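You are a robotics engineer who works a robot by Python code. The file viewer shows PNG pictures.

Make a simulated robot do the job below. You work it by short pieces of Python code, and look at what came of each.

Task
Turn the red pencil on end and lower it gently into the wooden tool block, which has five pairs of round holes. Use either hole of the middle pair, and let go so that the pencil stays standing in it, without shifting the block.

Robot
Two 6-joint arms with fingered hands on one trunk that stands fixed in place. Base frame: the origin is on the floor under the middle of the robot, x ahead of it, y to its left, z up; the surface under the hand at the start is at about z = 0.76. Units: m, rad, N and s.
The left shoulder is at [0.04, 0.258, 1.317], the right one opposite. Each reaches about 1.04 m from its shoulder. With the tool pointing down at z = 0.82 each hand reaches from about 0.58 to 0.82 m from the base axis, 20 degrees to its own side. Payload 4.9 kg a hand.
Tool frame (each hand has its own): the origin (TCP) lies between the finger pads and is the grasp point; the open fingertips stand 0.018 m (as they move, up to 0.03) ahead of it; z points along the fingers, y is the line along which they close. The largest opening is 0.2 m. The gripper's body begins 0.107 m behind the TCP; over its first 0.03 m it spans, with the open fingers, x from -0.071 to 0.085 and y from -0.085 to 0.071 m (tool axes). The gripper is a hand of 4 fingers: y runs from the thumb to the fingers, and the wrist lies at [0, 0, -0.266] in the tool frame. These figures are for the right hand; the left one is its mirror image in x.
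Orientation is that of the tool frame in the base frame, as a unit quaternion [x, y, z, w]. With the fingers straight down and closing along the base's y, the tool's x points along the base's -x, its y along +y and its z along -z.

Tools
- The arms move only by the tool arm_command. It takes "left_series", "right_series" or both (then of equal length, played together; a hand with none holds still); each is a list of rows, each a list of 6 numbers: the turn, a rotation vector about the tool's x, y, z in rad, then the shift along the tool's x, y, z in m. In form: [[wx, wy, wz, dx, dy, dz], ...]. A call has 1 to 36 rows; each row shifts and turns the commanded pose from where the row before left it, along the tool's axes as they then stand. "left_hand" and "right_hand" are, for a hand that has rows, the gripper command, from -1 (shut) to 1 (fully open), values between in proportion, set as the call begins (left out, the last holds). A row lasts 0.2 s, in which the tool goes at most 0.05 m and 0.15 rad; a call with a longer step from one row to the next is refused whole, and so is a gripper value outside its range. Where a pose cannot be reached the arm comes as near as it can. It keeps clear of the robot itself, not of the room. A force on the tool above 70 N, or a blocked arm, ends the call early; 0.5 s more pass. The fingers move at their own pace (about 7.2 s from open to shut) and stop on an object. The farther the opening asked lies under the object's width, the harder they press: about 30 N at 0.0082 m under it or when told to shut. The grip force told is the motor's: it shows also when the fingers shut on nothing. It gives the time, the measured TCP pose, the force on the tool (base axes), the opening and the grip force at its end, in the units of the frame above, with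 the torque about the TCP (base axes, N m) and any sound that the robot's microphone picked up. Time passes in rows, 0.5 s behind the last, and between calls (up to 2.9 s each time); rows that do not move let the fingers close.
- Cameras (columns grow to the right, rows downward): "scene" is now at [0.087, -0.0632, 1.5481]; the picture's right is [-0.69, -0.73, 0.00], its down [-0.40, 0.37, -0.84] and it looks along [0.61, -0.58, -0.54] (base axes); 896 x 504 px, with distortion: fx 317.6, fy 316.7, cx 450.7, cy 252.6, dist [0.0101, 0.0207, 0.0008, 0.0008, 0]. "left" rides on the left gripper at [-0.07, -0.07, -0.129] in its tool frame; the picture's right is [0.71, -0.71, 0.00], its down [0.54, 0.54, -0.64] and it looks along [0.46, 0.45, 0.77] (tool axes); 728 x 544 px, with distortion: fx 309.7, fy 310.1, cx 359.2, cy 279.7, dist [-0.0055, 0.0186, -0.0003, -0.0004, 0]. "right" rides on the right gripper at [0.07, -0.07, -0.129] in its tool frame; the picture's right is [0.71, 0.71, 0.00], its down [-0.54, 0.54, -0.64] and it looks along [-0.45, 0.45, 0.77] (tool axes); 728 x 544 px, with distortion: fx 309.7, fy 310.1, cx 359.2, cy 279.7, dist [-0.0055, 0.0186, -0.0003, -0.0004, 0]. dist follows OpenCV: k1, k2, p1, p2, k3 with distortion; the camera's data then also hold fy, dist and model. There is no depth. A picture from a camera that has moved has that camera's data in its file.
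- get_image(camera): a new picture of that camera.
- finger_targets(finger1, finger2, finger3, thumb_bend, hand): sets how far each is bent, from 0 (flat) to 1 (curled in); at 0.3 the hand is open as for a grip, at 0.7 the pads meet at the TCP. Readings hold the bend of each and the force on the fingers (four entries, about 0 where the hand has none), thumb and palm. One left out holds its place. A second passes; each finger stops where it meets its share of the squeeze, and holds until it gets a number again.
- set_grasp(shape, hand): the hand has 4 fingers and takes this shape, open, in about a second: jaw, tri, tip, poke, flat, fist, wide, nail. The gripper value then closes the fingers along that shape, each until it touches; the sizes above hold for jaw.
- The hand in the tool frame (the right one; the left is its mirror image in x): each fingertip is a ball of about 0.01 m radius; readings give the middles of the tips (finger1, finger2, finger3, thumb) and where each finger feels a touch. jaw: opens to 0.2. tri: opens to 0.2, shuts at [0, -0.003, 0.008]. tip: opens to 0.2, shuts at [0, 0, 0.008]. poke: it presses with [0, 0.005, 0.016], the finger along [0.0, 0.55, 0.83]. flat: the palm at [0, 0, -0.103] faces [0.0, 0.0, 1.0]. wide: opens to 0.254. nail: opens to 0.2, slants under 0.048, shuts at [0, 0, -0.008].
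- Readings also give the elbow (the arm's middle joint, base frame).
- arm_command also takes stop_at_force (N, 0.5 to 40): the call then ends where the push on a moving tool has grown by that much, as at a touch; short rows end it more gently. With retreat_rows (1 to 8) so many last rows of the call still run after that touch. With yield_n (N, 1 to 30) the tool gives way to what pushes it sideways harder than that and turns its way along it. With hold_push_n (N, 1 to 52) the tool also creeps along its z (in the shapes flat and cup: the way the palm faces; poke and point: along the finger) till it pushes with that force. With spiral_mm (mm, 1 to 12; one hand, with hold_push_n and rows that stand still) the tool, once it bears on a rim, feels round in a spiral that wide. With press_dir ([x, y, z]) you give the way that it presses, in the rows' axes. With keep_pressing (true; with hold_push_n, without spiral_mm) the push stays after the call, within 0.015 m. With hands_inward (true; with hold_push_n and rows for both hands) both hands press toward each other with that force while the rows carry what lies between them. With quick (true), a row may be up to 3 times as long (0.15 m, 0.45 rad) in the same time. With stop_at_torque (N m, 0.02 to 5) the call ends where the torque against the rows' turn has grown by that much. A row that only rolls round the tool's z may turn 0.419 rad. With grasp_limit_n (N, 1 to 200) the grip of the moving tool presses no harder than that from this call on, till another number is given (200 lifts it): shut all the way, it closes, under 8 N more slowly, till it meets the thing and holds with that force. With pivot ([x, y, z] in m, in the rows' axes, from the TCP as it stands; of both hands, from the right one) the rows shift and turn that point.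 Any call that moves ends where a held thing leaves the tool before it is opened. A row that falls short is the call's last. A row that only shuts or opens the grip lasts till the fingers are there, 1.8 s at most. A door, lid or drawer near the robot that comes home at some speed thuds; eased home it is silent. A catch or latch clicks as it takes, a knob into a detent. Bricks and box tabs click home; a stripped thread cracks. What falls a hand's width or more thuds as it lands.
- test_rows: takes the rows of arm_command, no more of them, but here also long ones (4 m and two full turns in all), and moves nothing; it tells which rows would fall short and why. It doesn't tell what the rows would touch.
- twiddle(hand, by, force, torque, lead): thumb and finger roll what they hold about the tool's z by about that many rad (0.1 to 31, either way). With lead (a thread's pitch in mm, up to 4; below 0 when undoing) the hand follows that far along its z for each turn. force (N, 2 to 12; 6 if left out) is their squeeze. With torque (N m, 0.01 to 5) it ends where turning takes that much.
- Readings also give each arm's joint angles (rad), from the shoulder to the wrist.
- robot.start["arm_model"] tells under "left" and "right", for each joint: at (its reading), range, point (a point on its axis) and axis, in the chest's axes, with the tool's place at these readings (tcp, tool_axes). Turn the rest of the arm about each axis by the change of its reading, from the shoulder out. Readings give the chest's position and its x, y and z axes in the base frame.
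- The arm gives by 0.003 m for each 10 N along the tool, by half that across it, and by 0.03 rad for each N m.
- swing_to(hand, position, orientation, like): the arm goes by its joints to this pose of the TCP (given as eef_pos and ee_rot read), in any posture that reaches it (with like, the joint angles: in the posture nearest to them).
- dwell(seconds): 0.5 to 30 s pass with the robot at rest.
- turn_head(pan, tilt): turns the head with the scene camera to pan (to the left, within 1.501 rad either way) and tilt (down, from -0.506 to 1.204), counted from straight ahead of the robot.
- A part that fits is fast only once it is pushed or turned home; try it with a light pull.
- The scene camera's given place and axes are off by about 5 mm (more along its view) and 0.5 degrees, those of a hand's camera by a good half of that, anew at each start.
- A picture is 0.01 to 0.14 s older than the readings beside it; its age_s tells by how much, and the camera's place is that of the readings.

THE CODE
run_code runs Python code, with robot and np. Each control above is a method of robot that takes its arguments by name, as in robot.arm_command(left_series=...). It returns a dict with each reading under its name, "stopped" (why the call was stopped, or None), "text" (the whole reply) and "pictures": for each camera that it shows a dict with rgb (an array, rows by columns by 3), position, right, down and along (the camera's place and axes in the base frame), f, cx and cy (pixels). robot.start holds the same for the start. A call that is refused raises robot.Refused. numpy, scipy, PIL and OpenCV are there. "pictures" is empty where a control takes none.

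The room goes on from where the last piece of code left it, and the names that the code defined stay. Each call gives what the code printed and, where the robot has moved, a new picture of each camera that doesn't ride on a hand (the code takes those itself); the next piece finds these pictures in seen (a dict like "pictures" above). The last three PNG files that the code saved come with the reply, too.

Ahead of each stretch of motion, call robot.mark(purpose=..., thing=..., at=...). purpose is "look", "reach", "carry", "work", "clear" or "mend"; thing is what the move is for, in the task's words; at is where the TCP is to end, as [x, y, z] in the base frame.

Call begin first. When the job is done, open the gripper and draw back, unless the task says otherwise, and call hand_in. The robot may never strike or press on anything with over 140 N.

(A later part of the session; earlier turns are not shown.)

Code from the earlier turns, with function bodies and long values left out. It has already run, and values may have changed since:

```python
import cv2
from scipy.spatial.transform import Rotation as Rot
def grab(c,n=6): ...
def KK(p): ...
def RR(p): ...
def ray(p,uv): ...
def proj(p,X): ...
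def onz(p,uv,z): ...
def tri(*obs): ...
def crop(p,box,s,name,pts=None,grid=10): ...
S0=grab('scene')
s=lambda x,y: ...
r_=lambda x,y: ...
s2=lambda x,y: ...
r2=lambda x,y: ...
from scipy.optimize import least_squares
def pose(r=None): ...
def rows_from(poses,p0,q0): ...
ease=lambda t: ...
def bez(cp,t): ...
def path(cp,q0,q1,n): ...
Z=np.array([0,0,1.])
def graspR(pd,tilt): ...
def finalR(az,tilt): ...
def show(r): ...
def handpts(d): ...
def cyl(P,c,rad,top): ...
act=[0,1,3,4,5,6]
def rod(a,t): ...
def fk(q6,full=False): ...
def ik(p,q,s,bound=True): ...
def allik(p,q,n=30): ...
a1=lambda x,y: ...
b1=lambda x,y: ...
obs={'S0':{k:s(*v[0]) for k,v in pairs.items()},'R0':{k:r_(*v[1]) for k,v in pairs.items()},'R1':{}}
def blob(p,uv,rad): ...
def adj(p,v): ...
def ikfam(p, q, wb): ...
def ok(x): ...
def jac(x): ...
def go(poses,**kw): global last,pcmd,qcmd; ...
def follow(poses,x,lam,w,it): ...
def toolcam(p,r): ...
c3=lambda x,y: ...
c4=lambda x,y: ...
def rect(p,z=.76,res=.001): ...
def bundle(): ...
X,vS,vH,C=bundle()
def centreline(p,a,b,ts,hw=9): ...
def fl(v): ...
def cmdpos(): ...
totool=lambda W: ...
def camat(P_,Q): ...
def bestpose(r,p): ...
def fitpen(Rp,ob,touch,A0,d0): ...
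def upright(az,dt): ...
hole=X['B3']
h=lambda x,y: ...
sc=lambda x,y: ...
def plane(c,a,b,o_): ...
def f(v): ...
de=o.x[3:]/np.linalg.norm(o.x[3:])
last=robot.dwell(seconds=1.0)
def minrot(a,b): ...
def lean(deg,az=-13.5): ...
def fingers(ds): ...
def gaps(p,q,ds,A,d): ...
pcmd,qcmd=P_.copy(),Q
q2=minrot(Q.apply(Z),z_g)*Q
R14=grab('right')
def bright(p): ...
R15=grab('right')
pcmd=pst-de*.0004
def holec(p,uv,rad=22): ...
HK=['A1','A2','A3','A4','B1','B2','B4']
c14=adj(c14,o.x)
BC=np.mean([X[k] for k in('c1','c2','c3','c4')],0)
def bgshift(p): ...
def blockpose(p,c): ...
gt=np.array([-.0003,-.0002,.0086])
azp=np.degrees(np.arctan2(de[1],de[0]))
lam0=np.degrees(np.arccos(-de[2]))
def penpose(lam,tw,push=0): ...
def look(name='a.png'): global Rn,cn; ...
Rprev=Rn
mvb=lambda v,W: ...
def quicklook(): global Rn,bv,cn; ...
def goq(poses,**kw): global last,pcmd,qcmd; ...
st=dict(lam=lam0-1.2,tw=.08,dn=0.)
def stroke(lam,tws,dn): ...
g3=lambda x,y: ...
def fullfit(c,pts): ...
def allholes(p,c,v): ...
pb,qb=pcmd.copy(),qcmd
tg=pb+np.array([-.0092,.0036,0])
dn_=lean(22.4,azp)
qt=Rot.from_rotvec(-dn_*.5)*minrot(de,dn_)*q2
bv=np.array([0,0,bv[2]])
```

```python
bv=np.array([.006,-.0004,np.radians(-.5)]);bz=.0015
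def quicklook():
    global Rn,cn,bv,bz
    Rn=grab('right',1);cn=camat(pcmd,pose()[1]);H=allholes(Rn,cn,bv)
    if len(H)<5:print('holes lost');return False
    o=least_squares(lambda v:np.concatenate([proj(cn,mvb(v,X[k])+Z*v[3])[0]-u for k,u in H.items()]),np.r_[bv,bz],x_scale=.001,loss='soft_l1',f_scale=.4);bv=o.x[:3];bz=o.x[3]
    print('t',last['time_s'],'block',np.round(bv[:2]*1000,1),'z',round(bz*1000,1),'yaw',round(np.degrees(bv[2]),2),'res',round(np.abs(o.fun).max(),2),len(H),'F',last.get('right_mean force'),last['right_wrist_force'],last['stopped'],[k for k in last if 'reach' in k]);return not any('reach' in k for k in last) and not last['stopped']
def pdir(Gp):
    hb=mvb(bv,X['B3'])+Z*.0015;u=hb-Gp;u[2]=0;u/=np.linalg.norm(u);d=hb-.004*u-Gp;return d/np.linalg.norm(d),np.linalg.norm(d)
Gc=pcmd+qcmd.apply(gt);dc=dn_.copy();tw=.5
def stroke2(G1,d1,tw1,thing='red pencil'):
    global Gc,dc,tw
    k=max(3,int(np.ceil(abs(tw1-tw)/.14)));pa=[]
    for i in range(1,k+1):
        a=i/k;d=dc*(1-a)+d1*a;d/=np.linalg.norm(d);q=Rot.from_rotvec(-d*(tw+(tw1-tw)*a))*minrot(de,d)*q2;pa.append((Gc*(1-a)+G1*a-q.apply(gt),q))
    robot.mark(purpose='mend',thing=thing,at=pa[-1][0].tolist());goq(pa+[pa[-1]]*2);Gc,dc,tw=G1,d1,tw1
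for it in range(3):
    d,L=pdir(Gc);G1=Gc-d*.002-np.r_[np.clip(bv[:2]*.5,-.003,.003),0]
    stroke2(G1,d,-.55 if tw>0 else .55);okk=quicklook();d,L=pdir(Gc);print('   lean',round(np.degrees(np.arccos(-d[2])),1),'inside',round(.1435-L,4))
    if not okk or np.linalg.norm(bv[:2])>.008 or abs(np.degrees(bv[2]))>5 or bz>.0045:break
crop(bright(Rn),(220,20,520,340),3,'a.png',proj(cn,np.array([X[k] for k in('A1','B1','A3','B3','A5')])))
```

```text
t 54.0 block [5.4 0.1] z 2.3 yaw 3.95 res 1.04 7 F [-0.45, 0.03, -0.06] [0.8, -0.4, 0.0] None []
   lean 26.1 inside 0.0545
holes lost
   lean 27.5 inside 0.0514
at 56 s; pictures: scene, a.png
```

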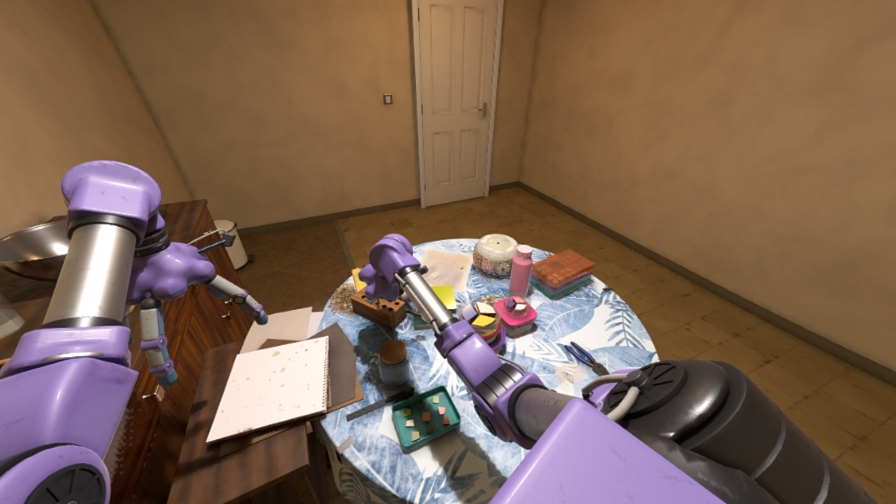

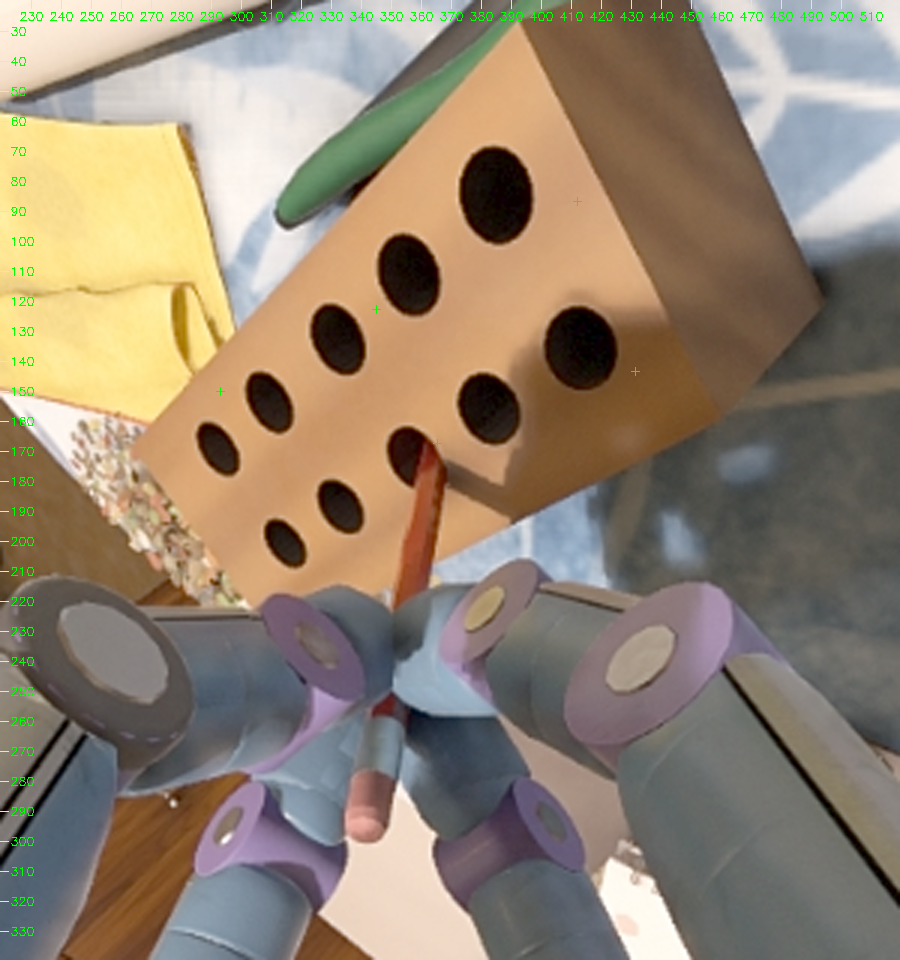

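```python
pts={k:g3(*u) for k,u in dict(A1=(495,194),A2=(408,274),A3=(338,339),A4=(269,402),A5=(218,449),B1=(580,348),B2=(489,408),B4=(340,506),B5=(285,543)).items()}
pts={k:holec(Rn,u,24) for k,u in pts.items()}
v=fullfit(cn,pts);bv=np.array([v[0],v[1],v[5]]);d,L=pdir(Gc);print('lean',np.degrees(np.arccos(-d[2])),'az',np.degrees(np.arctan2(d[1],d[0])),azp,'inside',.1435-L)
print('cmd-meas',pcmd-pose()[0],pcmd-(Rn['position']-pose()[1].apply([.07,-.07,-.129])));show(last)
crop(seen['scene'],(335,260,455,350),9,'a.png');crop(S0,(335,260,455,350),9,'b.png')
```

```text
shift mm [9.6 4.6 1.1] rot deg [-0.36  0.45 10.06] res 0.19 9
lean 28.48679642479751 az -18.30738323100514 -26.128696168357376 inside 0.050523919079236826
cmd-meas [-0.0012 -0.0013  0.0002] [-0.0006 -0.0012  0.0022]
stopped None
  time_s 56.2
  right_eef_pos [0.7814, -0.4262, 0.9184]
  right_ee_rot [-0.175, 0.94, -0.112, 0.271]
  right_wrist_force [-0.7, 0.4, -1.2]
  right_mean force [-0.01, -0.19, -0.19]
  right_torque [0.01, 0.04, -0.01]
  right_width 0.0001
  right_finger_force 5.8
  right_shape jaw
  right_bend [0.69, 0.69, 0.69, 0.7]
  right_finger forces [4.5, 8.7, 4.7, 0.1, 9.5, 0.0]
  right_fingertips [[0.0107, 0.0004, 0.0085], [-0.0001, 0.0106, 0.0084], [-0.0114, -0.0004, 0.0085], [-0.0007, -0.0112, 0.0086]]
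  right_touch [[0.0029, -0.0002, 0.0105], [0.0001, 0.0035, 0.0097], [-0.0046, -0.0001, 0.008], [0.0004, -0.0043, 0.0088]]
  right_joint angles [0.543, 0.291, 0.0, 1.381, 0.656, -1.6, -1.525]
  right_elbow [0.2538, -0.3627, 1.027]
  right joints allow a turn about the tool's z of [4.538, -1.396]
at 56 s; pictures: a.png, b.png
```

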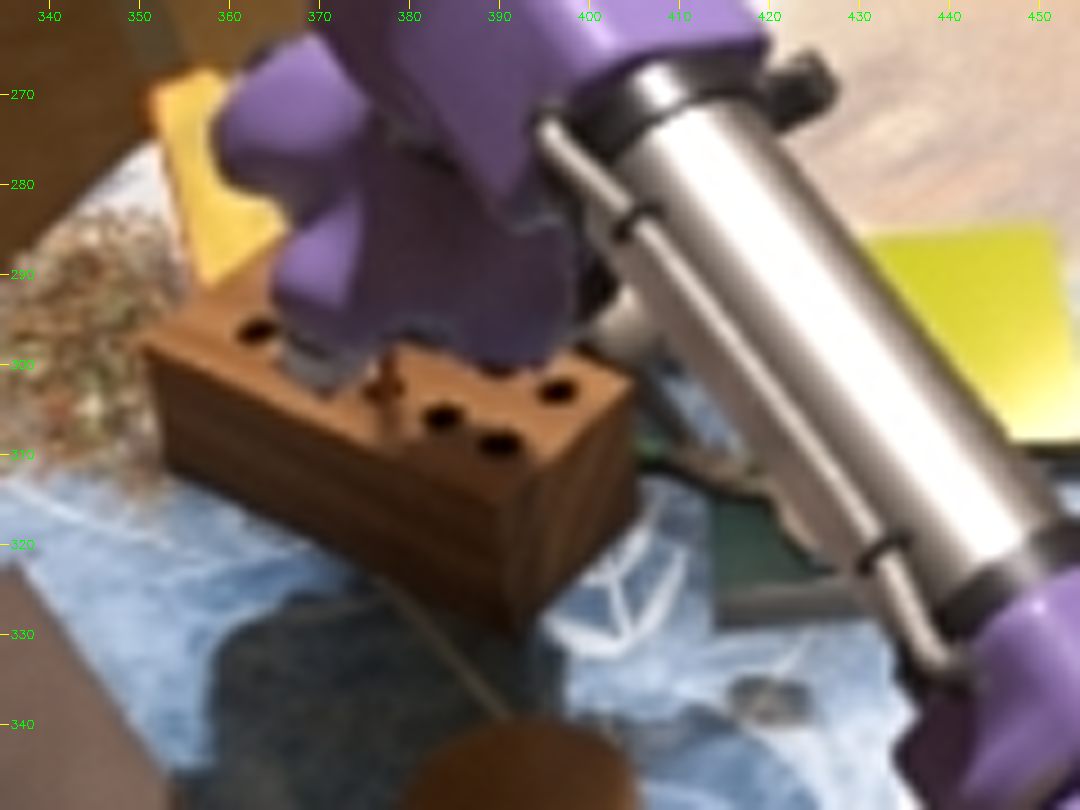

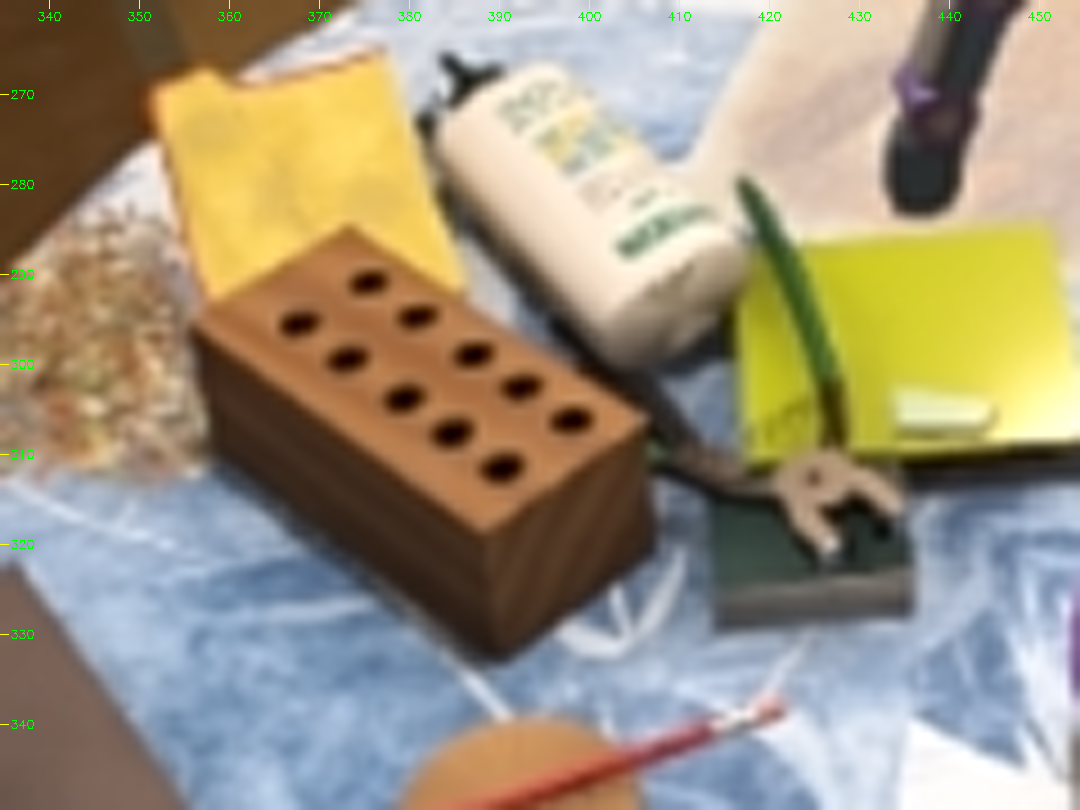

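```python
AK=[a+str(i) for a in 'AB' for i in range(1,6)]
def findblock(p,c,v0):
    g=cv2.resize(p['rgb'][...,0],None,fx=2,fy=2,interpolation=cv2.INTER_LINEAR);m=cv2.morphologyEx((g<36).astype(np.uint8),cv2.MORPH_OPEN,np.ones((5,5),np.uint8))
    cs_=[]
    for ct in cv2.findContours(m,cv2.RETR_EXTERNAL,cv2.CHAIN_APPROX_NONE)[0]:
        a=cv2.contourArea(ct)
        if 200<a<9000 and len(ct)>20:
            (x,y),(w,h_),_=cv2.fitEllipse(ct)
            if abs(a/(np.pi*w*h_/4)-1)<.02 and w/h_>.4:cs_.append(((x+.5)/2-.5,(y+.5)/2-.5))
    cs_=np.array(cs_);Wp=np.array([onz(c,u,hole[2]) for u in cs_]);XA=np.array([X[k] for k in AK]);best=(1e9,None)
    for yw in v0[2]+np.radians(np.arange(-16,16.1,2)):
        B=mvb([v0[0],v0[1],yw],XA)
        for dx in np.arange(-.02,.0201,.002):
            for dy in np.arange(-.016,.0161,.002):
                D=np.linalg.norm(Wp[:,None,:2]-B[None,:,:2]-[dx,dy],axis=2).min(1);sc_=np.minimum(D,.006).sum()
                if sc_<best[0]:best=(sc_,np.array([v0[0]+dx,v0[1]+dy,yw]))
    v=best[1];D=np.linalg.norm(Wp[:,None,:2]-mvb(v,XA)[None,:,:2],axis=2);pr=[(AK[j],cs_[i]) for i,j in enumerate(D.argmin(1)) if D[i,j]<.005 and AK[j]!='B3']
    o=least_squares(lambda v:np.concatenate([proj(c,mvb(v,X[k])+Z*v[3])[0]-u for k,u in pr]),np.r_[v,0],x_scale=.001,loss='soft_l1',f_scale=.4)
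    print('  block mm',np.round(o.x[:2]*1000,1),'z',round(o.x[3]*1000,1),'yaw',round(np.degrees(o.x[2]),2),'res',round(np.abs(o.fun).max(),2),len(pr),'of',len(cs_));return o.x[:3],o.x[3]
def quicklook(name='a.png'):
    global Rn,cn,bv,bz
    Rn=grab('right',1);cn=camat(pcmd,pose()[1])
    print('t',last['time_s'],'F',last.get('right_mean force'),last['right_wrist_force'],'T',last['right_torque'],last['right_finger forces'],last['stopped'],[k for k in last if 'reach' in k or 'sound' in k])
    crop(bright(Rn),(200,10,540,340),3,name,proj(cn,np.array([X[k] for k in('A1','B1','A3','B3','A5')])))
    bv,bz=findblock(Rn,cn,bv)
pcmd=pcmd+np.array([.0005,.0005,-.0012]);Gc=pcmd+qcmd.apply(gt)   # bookkeeping only
bv,bz=findblock(Rn,camat(pcmd,pose()[1]),bv)
def hp(Gp,lam,tw_,az=-18):
    d=lean(lam,az);q=Rot.from_rotvec(-d*tw_)*minrot(de,d)*q2;return Gp-q.apply(gt),q
def gpath(G1,q1,n):
    G_=pcmd+qcmd.apply(gt);return [(p-q.apply(gt),q) for p,q in path([G_,G1],qcmd,q1,n)]
G1=Gc-Z*.003;p1,q1=hp(G1,13,0)
robot.mark(purpose='mend',thing='red pencil',at=p1.tolist())
goq(gpath(G1,q1,7)+[(p1,q1)]*2,right_hand=-1,grasp_limit_n=18);Gc=G1;quicklook()
d,L=pdir(Gc);print('lean if on near rim',np.degrees(np.arccos(-d[2])),'inside',.1435-L,last['right_fingertips'])
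```

```text
block mm [11.   5.3] z -1.1 yaw 10.1 res 0.49 9 of 9
t 58.7 F [0.42, 0.11, 0.09] [0.3, 0.2, 0.1] T [0.0, -0.02, -0.02] [14.1, 20.7, 16.4, 0.1, 22.2, 0.0] None []
  block mm [-1.6  9. ] z 0.0 yaw 6.27 res 0.47 6 of 6
lean if on near rim 22.66207993906625 inside 0.059495062922359426 [[0.0108, 0.0003, 0.0083], [-0.0004, 0.0104, 0.0075], [-0.0112, 0.0001, 0.0081], [0.0002, -0.0096, 0.0077]]
at 59 s; pictures: scene, a.png
```

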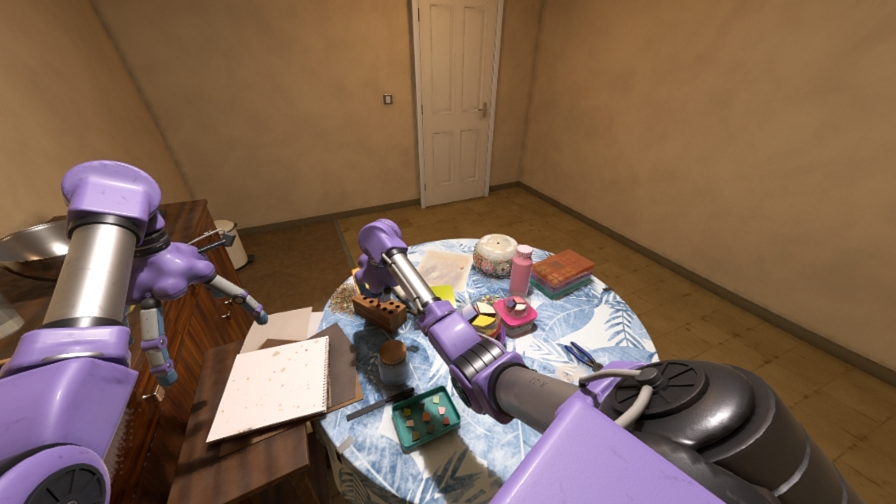

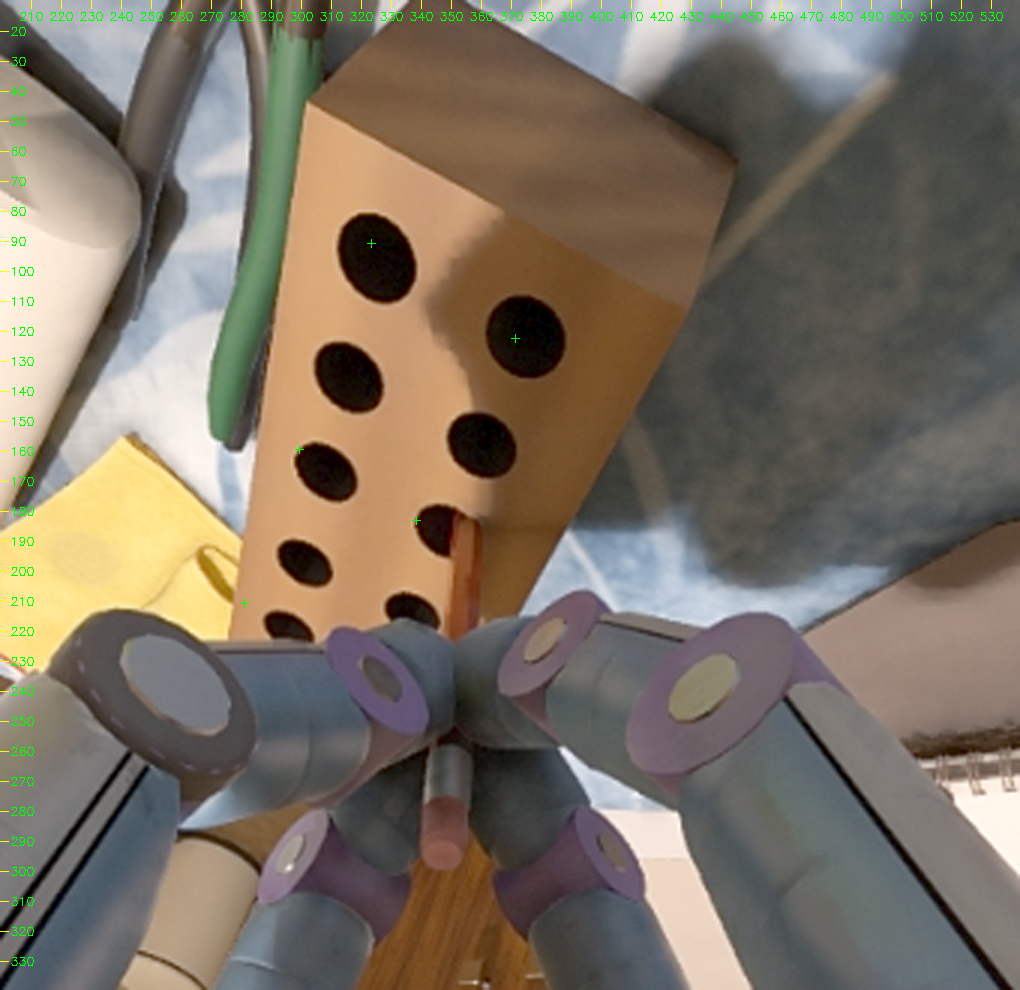

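```python
def zq(lam,az,tw_):
    z=lean(lam,az);return Rot.from_rotvec(-z*tw_)*minrot(q2.apply(Z),z)*q2
G1=Gc+np.array([.007,-.010,0]);q1=zq(8,-8,-.4);p1=G1-q1.apply(gt)
x,e=ik(p1,q1,np.array(last['right_joint angles'])[act]);print(x,e);assert e<1e-4 and x[2]>.35
robot.mark(purpose='mend',thing='red pencil',at=p1.tolist())
goq(gpath(G1,q1,11)+[(p1,q1)]*2);Gc=G1;quicklook()
d,L=pdir(Gc);print('lean if on near rim',np.degrees(np.arccos(-d[2])),np.degrees(np.arctan2(d[1],d[0])),'inside',.1435-L,last['right_fingertips'])
```

```text
[ 1.0193  0.2505  0.6784  0.7554 -1.9117 -0.5546] 1.1161548457824183e-12
t 61.6 F [-0.82, -0.15, 4.47] [-0.1, 0.4, 4.9] T [-0.05, -0.15, -0.04] [13.7, 22.2, 17.7, 0.0, 21.8, 0.0] None []
  block mm [-5.6  9. ] z -3.2 yaw 5.81 res 0.22 5 of 5
lean if on near rim 14.413159135299017 -0.5603383792398737 inside 0.06346168313631866 [[0.011, -0.0006, 0.0086], [-0.0004, 0.0104, 0.0075], [-0.0094, -0.0002, 0.0074], [0.0002, -0.0096, 0.0077]]
at 62 s; pictures: scene, a.png
```

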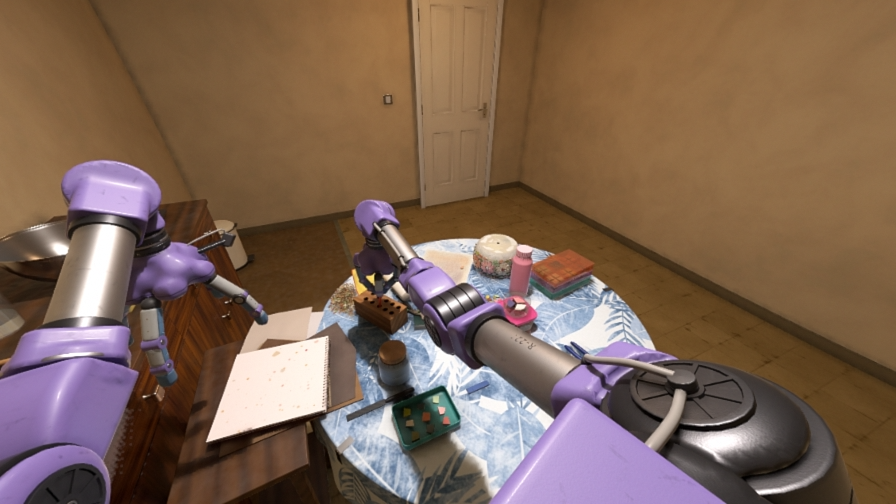

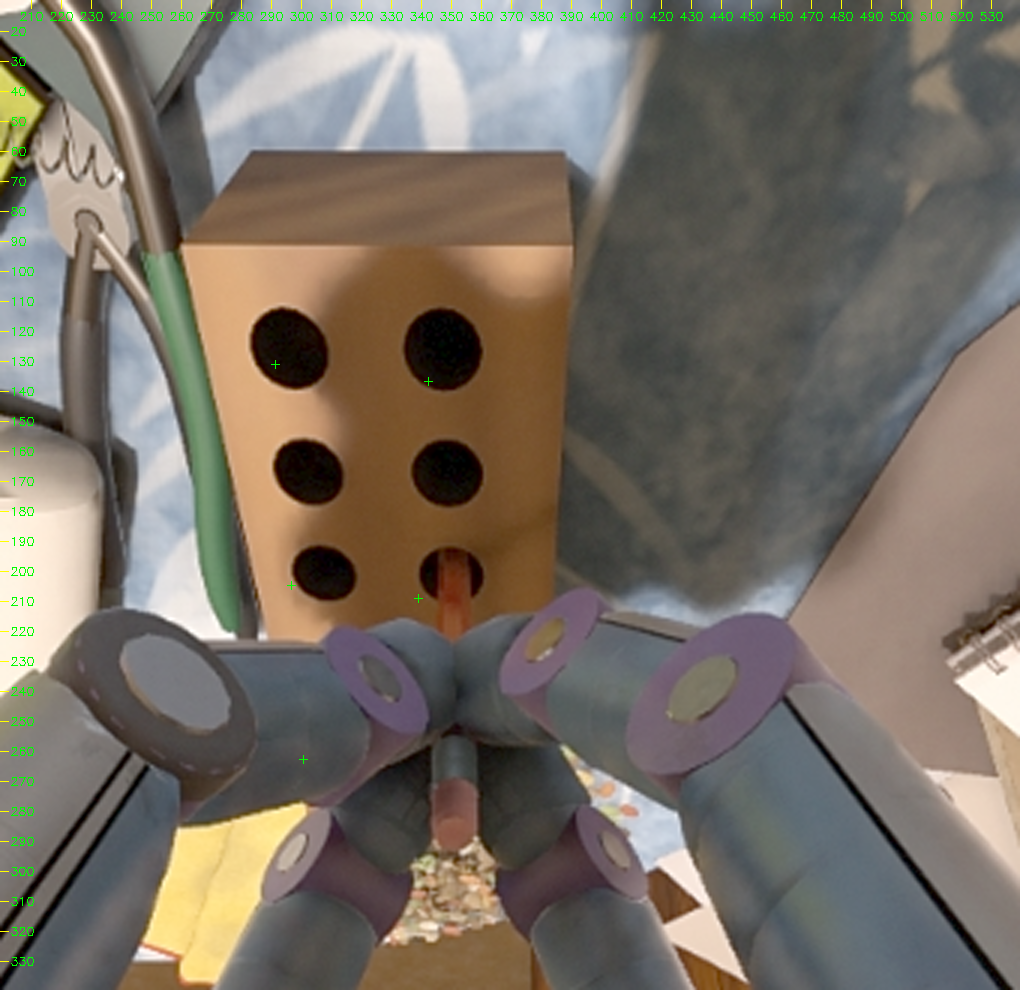

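```python
G1=Gc+np.array([.010,0,.006]);q1=zq(11.5,-10,-.05);p1=G1-q1.apply(gt)
x,e=ik(p1,q1,np.array(last['right_joint angles'])[act]);print(x,e);assert e<1e-4 and x[2]>.35
robot.mark(purpose='mend',thing='red pencil',at=p1.tolist())
G_=Gc.copy();pa=[(p-q.apply(gt),q) for p,q in path([G_,G_+Z*.006,G1],qcmd,q1,8)]
goq(pa+[(p1,q1)]*2,right_hand=-1,grasp_limit_n=5);Gc=G1;quicklook()
d,L=pdir(Gc);print('lean if on near rim',np.degrees(np.arccos(-d[2])),np.degrees(np.arctan2(d[1],d[0])),'inside',.1435-L,last['right_fingertips'],pcmd-pose()[0])
```

```text
[ 0.9842  0.2505  0.7498  0.7406 -1.8764 -0.914 ] 1.5938207101904817e-08
t 64.1 F [-0.11, 0.03, 0.47] [0.1, 0.5, 0.4] T [0.02, 0.05, -0.01] [3.4, 7.8, 3.8, 0.0, 8.5, 0.0] None []
  block mm [-4.9  8.9] z -1.6 yaw 5.76 res 0.21 5 of 5
lean if on near rim 7.2528757413125575 -1.28275481689413 inside 0.05930714813103914 [[0.0125, -0.0002, 0.009], [0.0008, 0.0104, 0.0086], [-0.0123, 0.0004, 0.0085], [-0.0003, -0.0112, 0.009]] [-0.0001  0.     -0.0007]
at 64 s; pictures: scene, a.png
```

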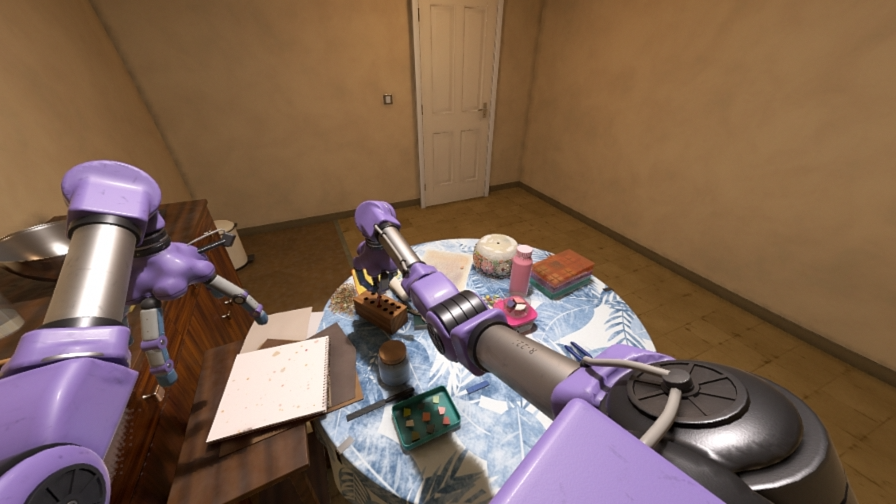

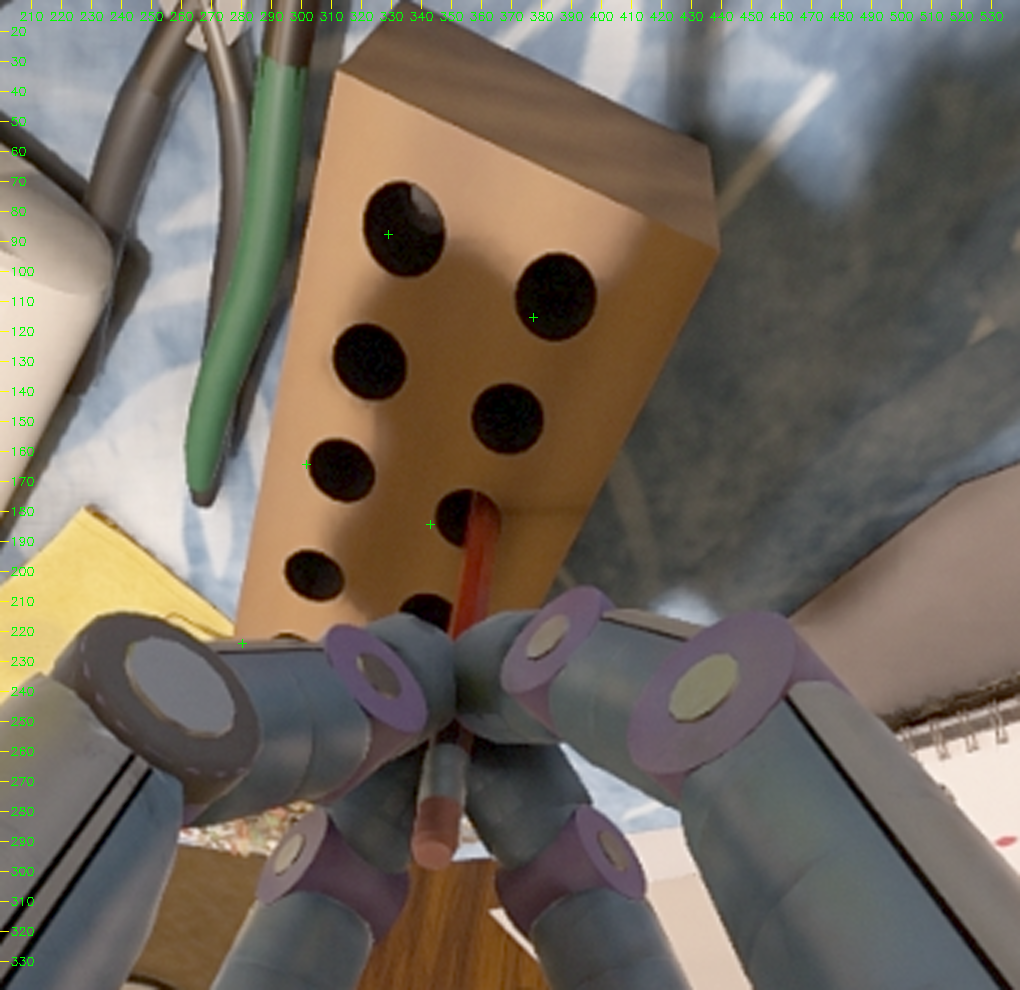

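```python
tg=pcmd-Z*.001
robot.mark(purpose='carry',thing='red pencil',at=tg.tolist())
goq([(pcmd-Z*.0005,qcmd)]+[(tg,qcmd)]*4);print(last.get('right_mean force'),last['stopped'])
if last['right_mean force'][2]>.8:
    robot.mark(purpose='clear',thing='red pencil',at=tg.tolist())
    goq([(tg,qcmd)]*4,right_hand=-0.2)
    print(last['right_fingertips'])
quicklook()
```

```text
[0.04, -0.06, -0.05] None
t 65.4 F [0.04, -0.06, -0.05] [-0.4, 0.1, 0.3] T [0.03, 0.01, -0.02] [3.4, 7.8, 3.9, 0.0, 8.6, 0.0] None []
  block mm [-4.7  9.9] z -2.6 yaw 5.75 res 0.26 5 of 5
at 66 s; pictures: scene, a.png
```

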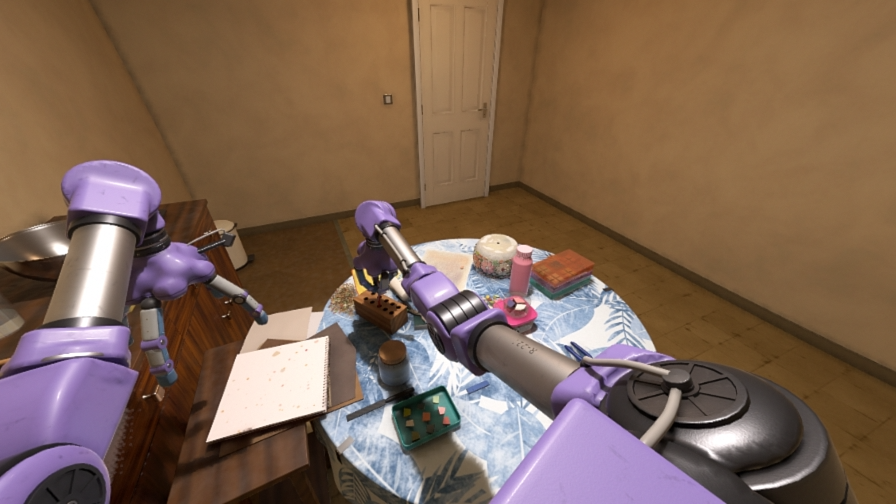

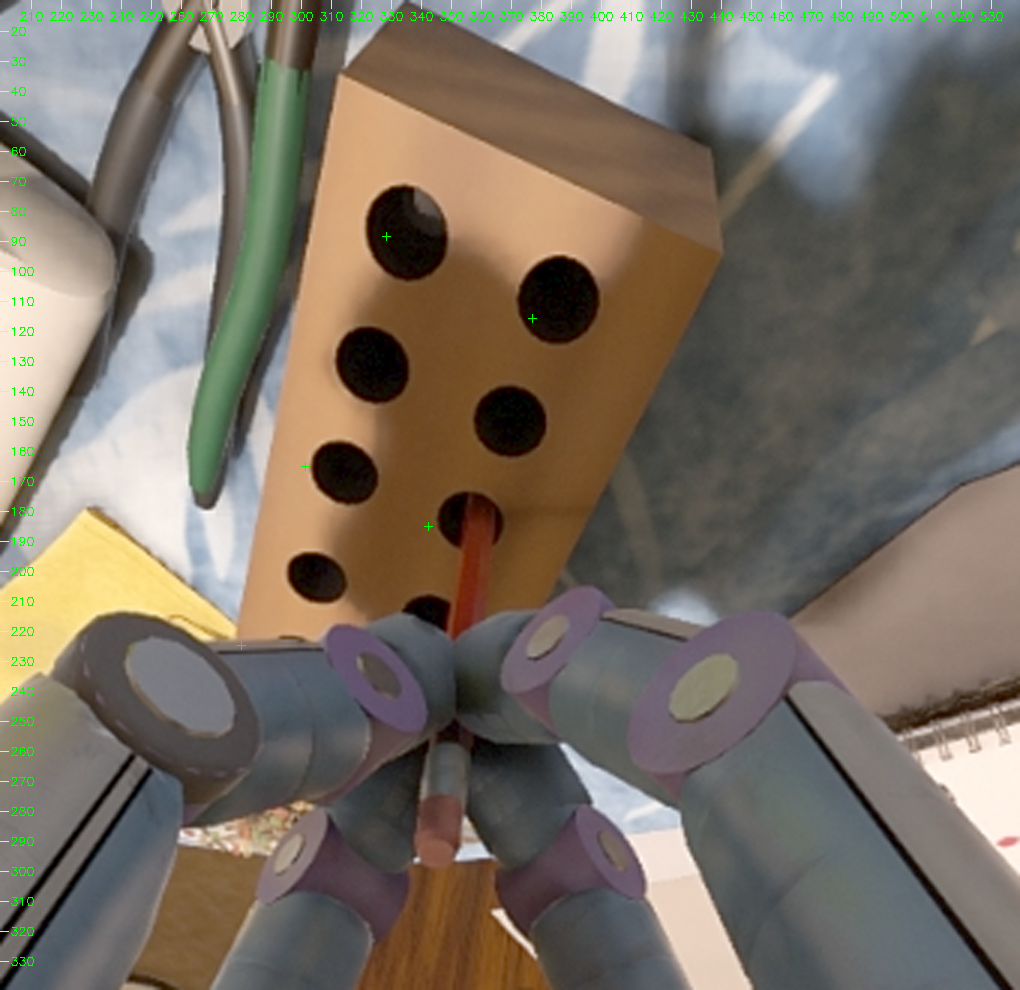

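```python
pst=pcmd.copy();m0=(pose()[0]+Rn['position']-pose()[1].apply([.07,-.07,-.129]))/2
dd=lean(5,0);pa=[(pst+dd*.0006*i,qcmd) for i in range(1,15)]
robot.mark(purpose='carry',thing='red pencil',at=pa[-1][0].tolist())
goq(pa,stop_at_force=1.6);print(last['stopped'],last['right_wrist_force'],pose()[0]-m0)
pcmd=cmdpos().mean(0);print(pcmd-pst)
last=robot.dwell(seconds=.5);quicklook()
```

```text
stopped in row 3 (right hand): the force on the tool changed by as much as was asked; the commanded pose now lies on the row's line, as far along as the tool got [-1.2, -0.1, 1.0] [-0.0009  0.0003  0.0006]
[0.0011 0.0003 0.0012]
t 67.8 F [-0.08, 0.01, 0.9] [-0.4, 0.4, 0.7] T [-0.03, -0.01, 0.01] [3.4, 8.1, 3.9, 0.1, 8.9, 0.0] None []
  block mm [-3.4  9.6] z -1.2 yaw 5.76 res 0.24 5 of 5
at 68 s; pictures: scene, a.png
```

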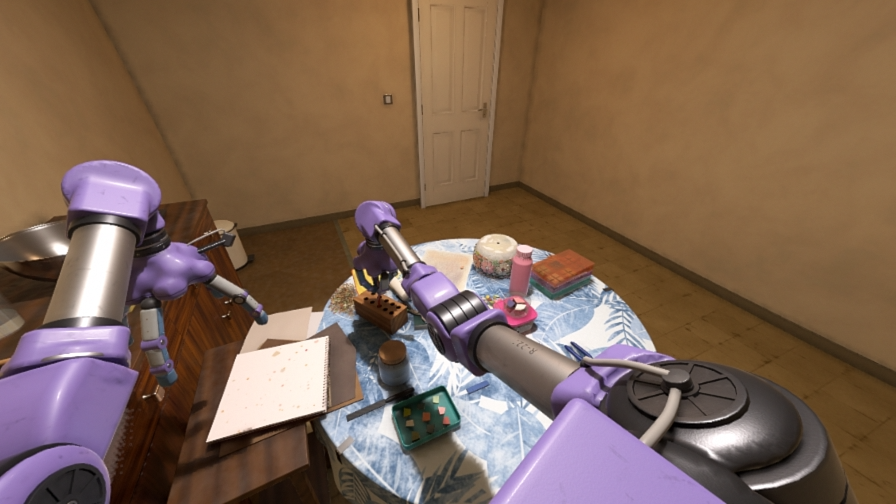

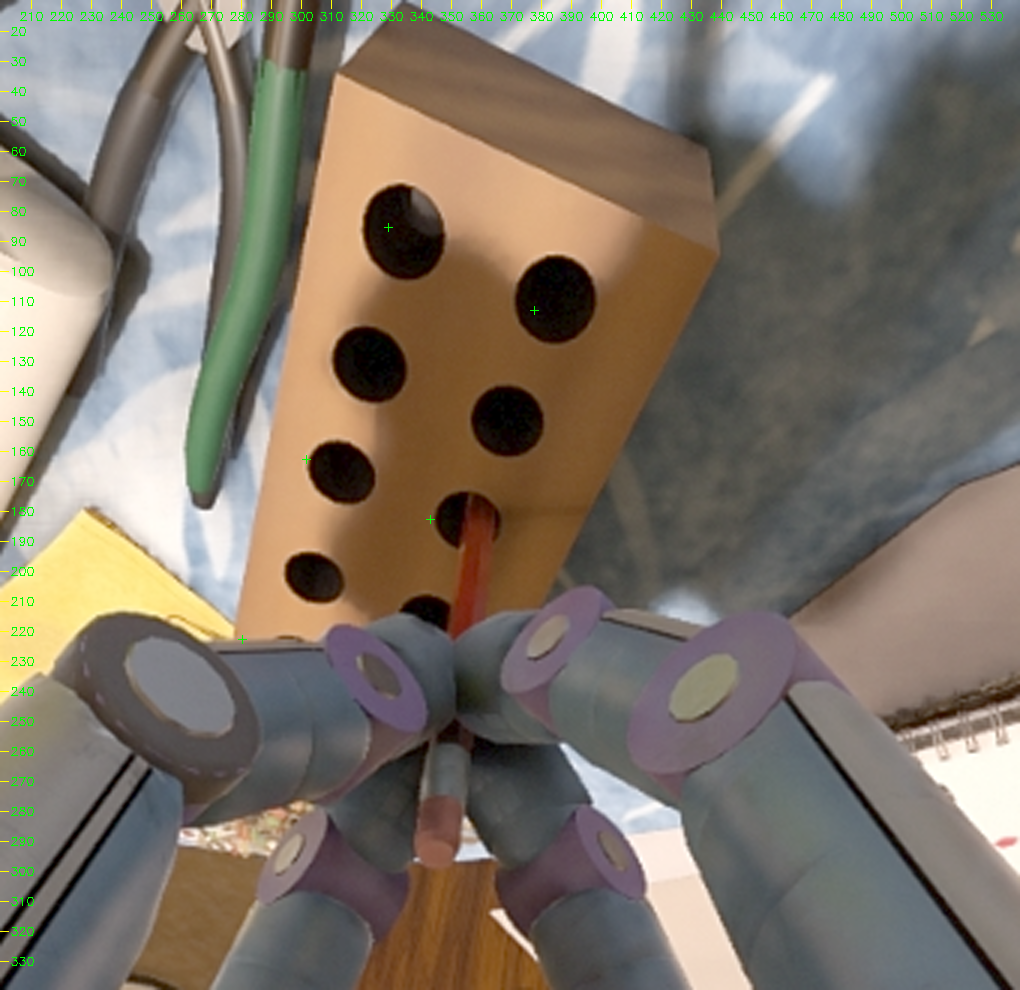

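```python
robot.mark(purpose='clear',thing='red pencil',at=pcmd.tolist())
goq([(pcmd,qcmd)],right_hand=-0.4);print(last['right_fingertips']);quicklook();R20=grab('right');c20=cn;bv20=bv.copy()
S20=grab('scene');crop(bright(S20),(335,260,455,350),9,'b.png',proj(adj(S20,vS),np.array([X[k] for k in AK])));crop(bright(S0),(335,260,455,350),9,'c.png',proj(adj(S20,vS),np.array([X[k] for k in AK])))
```

```text
[[0.0404, 0.0005, 0.0087], [0.0012, 0.0404, 0.0076], [-0.0396, 0.0004, 0.008], [-0.0005, -0.0404, 0.0086]]
t 69.5 F [0.03, -0.02, 0.64] [0.2, -0.3, 0.8] T [-0.01, -0.02, 0.03] [0.0, 0.0, 0.0, 0.0, 0.0, 0.0] None []
  block mm [-3.5  9.5] z -0.7 yaw 5.76 res 0.27 7 of 7
at 72 s; pictures: scene, a.png, b.png, c.png
```

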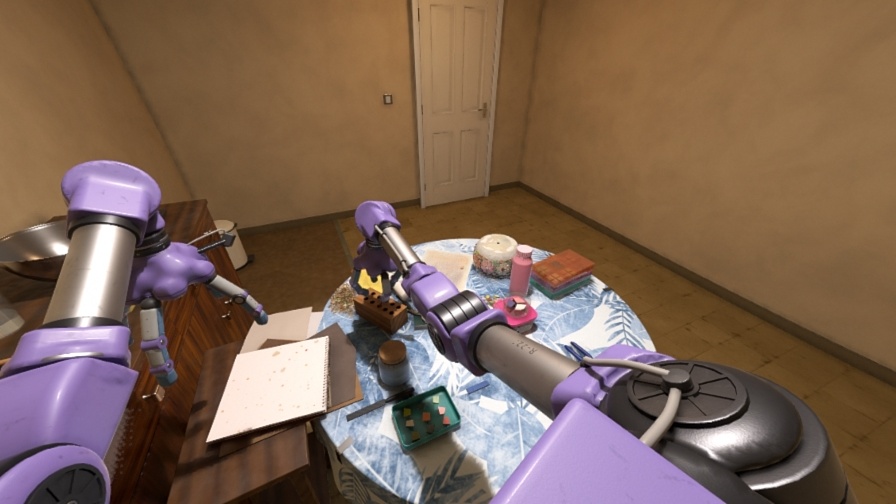

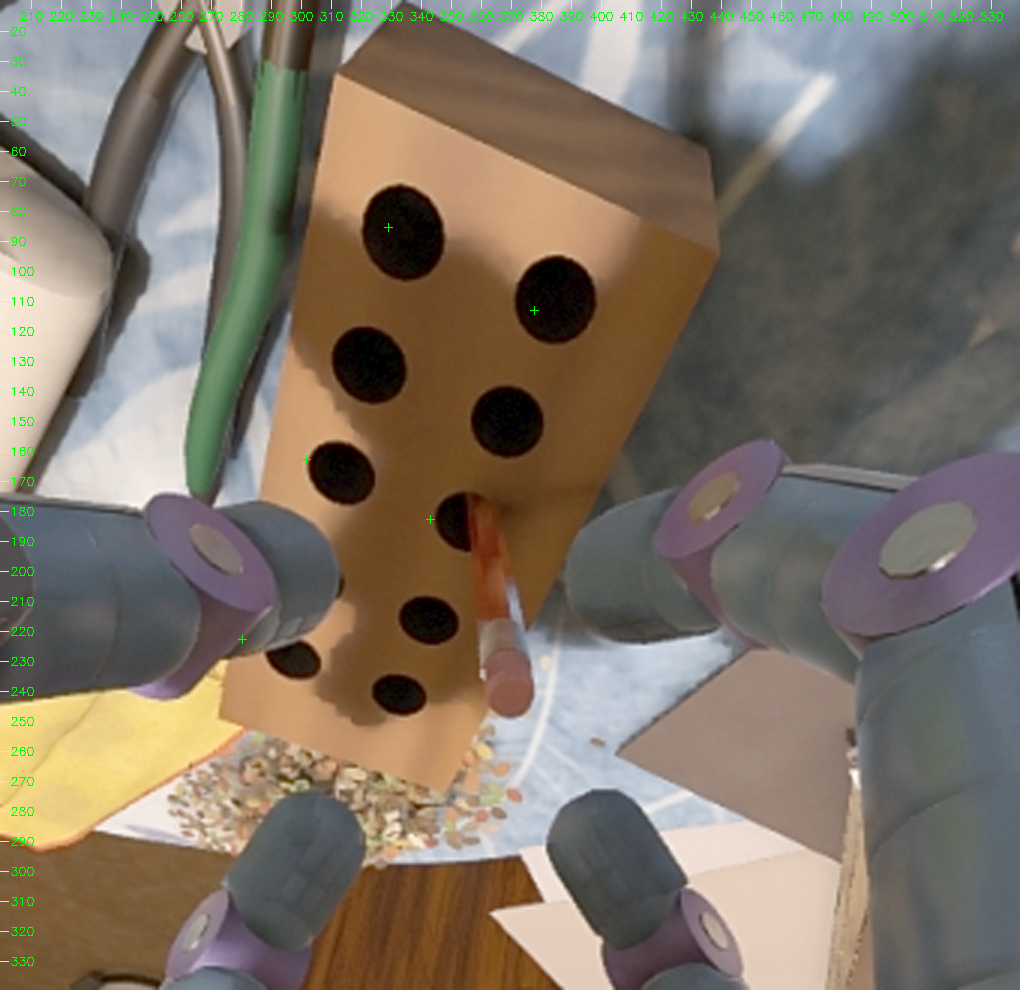

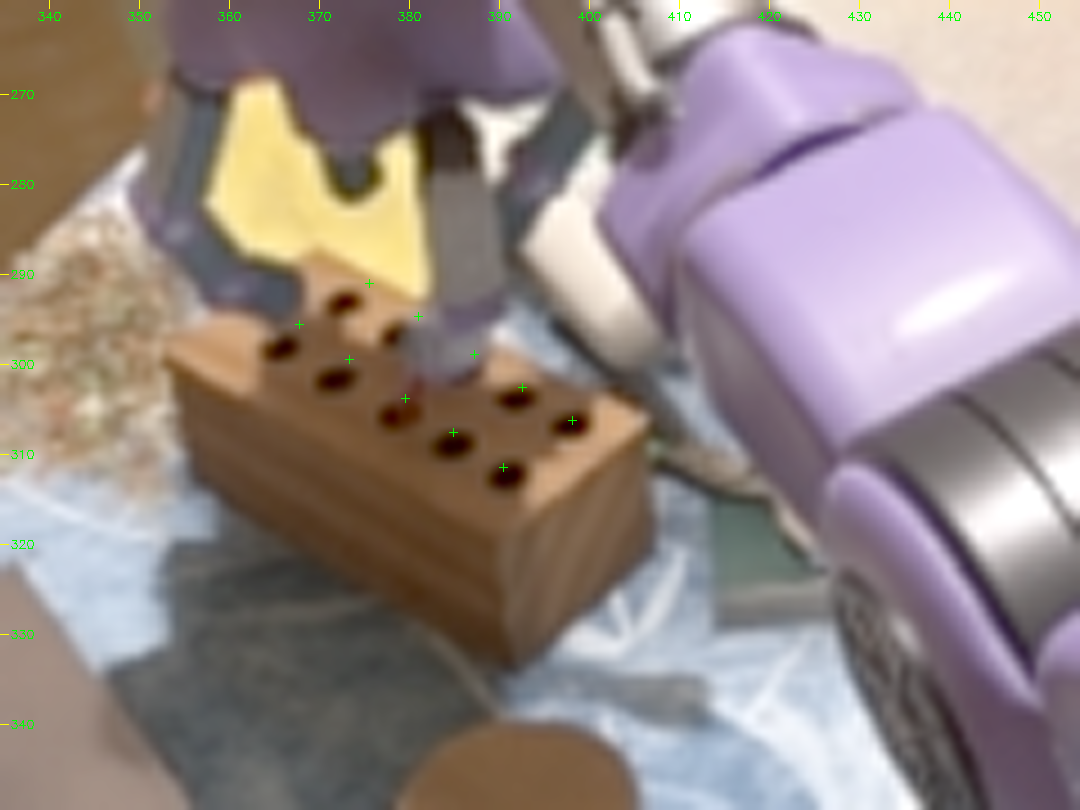

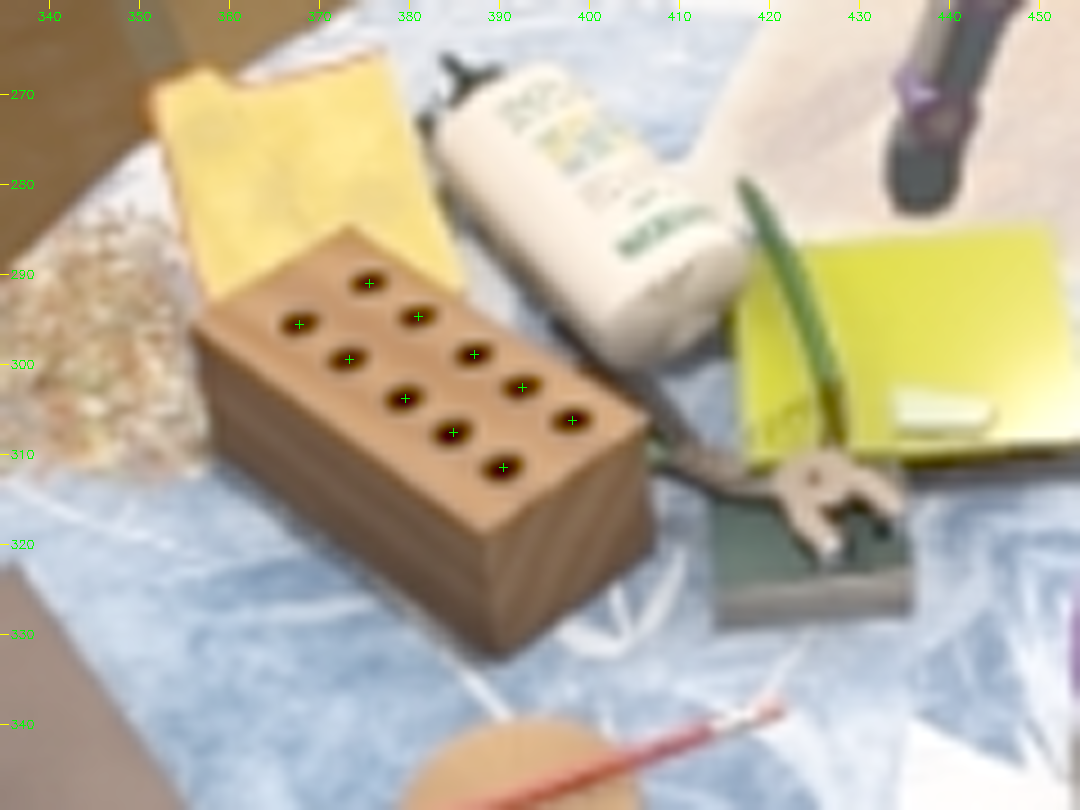

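```python
g4=lambda x,y:(200+x/3-.5,10+y/3-.5)
hn=mvb(bv,X['B3'])
for hh in(.10,.105,.11,.115):
    E=onz(c20,g4(510,690),hole[2]+hh)-hn;print(hh,E,np.degrees(np.arctan((np.linalg.norm(E[:2])-.0045)/hh)),'eraser px width',.0062*309.7/((E+hn-c20['position'])@c20['along']))
cs=adj(S20,vS);sp=lambda x,y:(335+x/9-.5,260+y/9-.5)
ob_={k:blob(S20,sp(*u),3) for k,u in dict(A1=(571,423),A2=(516,398),B1=(507,475),B2=(451,444),B4=(336,379),A5=(344,302)).items()}
o=least_squares(lambda v:np.concatenate([proj(cs,mvb(v,X[k]))[0]-proj(cs,X[k])[0]+obs['S0'][k]-u for k,u in ob_.items()]),bv,x_scale=.001);print(o.x[:2],np.degrees(o.x[2]),np.abs(o.fun).max())
crop(bright(R20),(320,150,420,270),8,'a.png');crop(bright(R14),(300,200,400,320),8,'b.png')
```

```text
0.1 [-0.0405 -0.0016  0.1   ] 19.83593994410772 eraser px width 13.817108784849408
0.105 [-0.0446 -0.0036  0.105 ] 20.961548853592657 eraser px width 14.513570265173891
0.11 [-0.0486 -0.0056  0.11  ] 21.99810740704647 eraser px width 15.283969956368269
0.115 [-0.0527 -0.0075  0.115 ] 22.951456233941734 eraser px width 16.14074210157499
[-0.0054  0.0095] 6.775451861503108 0.7003718255641616
at 72 s; pictures: a.png, b.png
```

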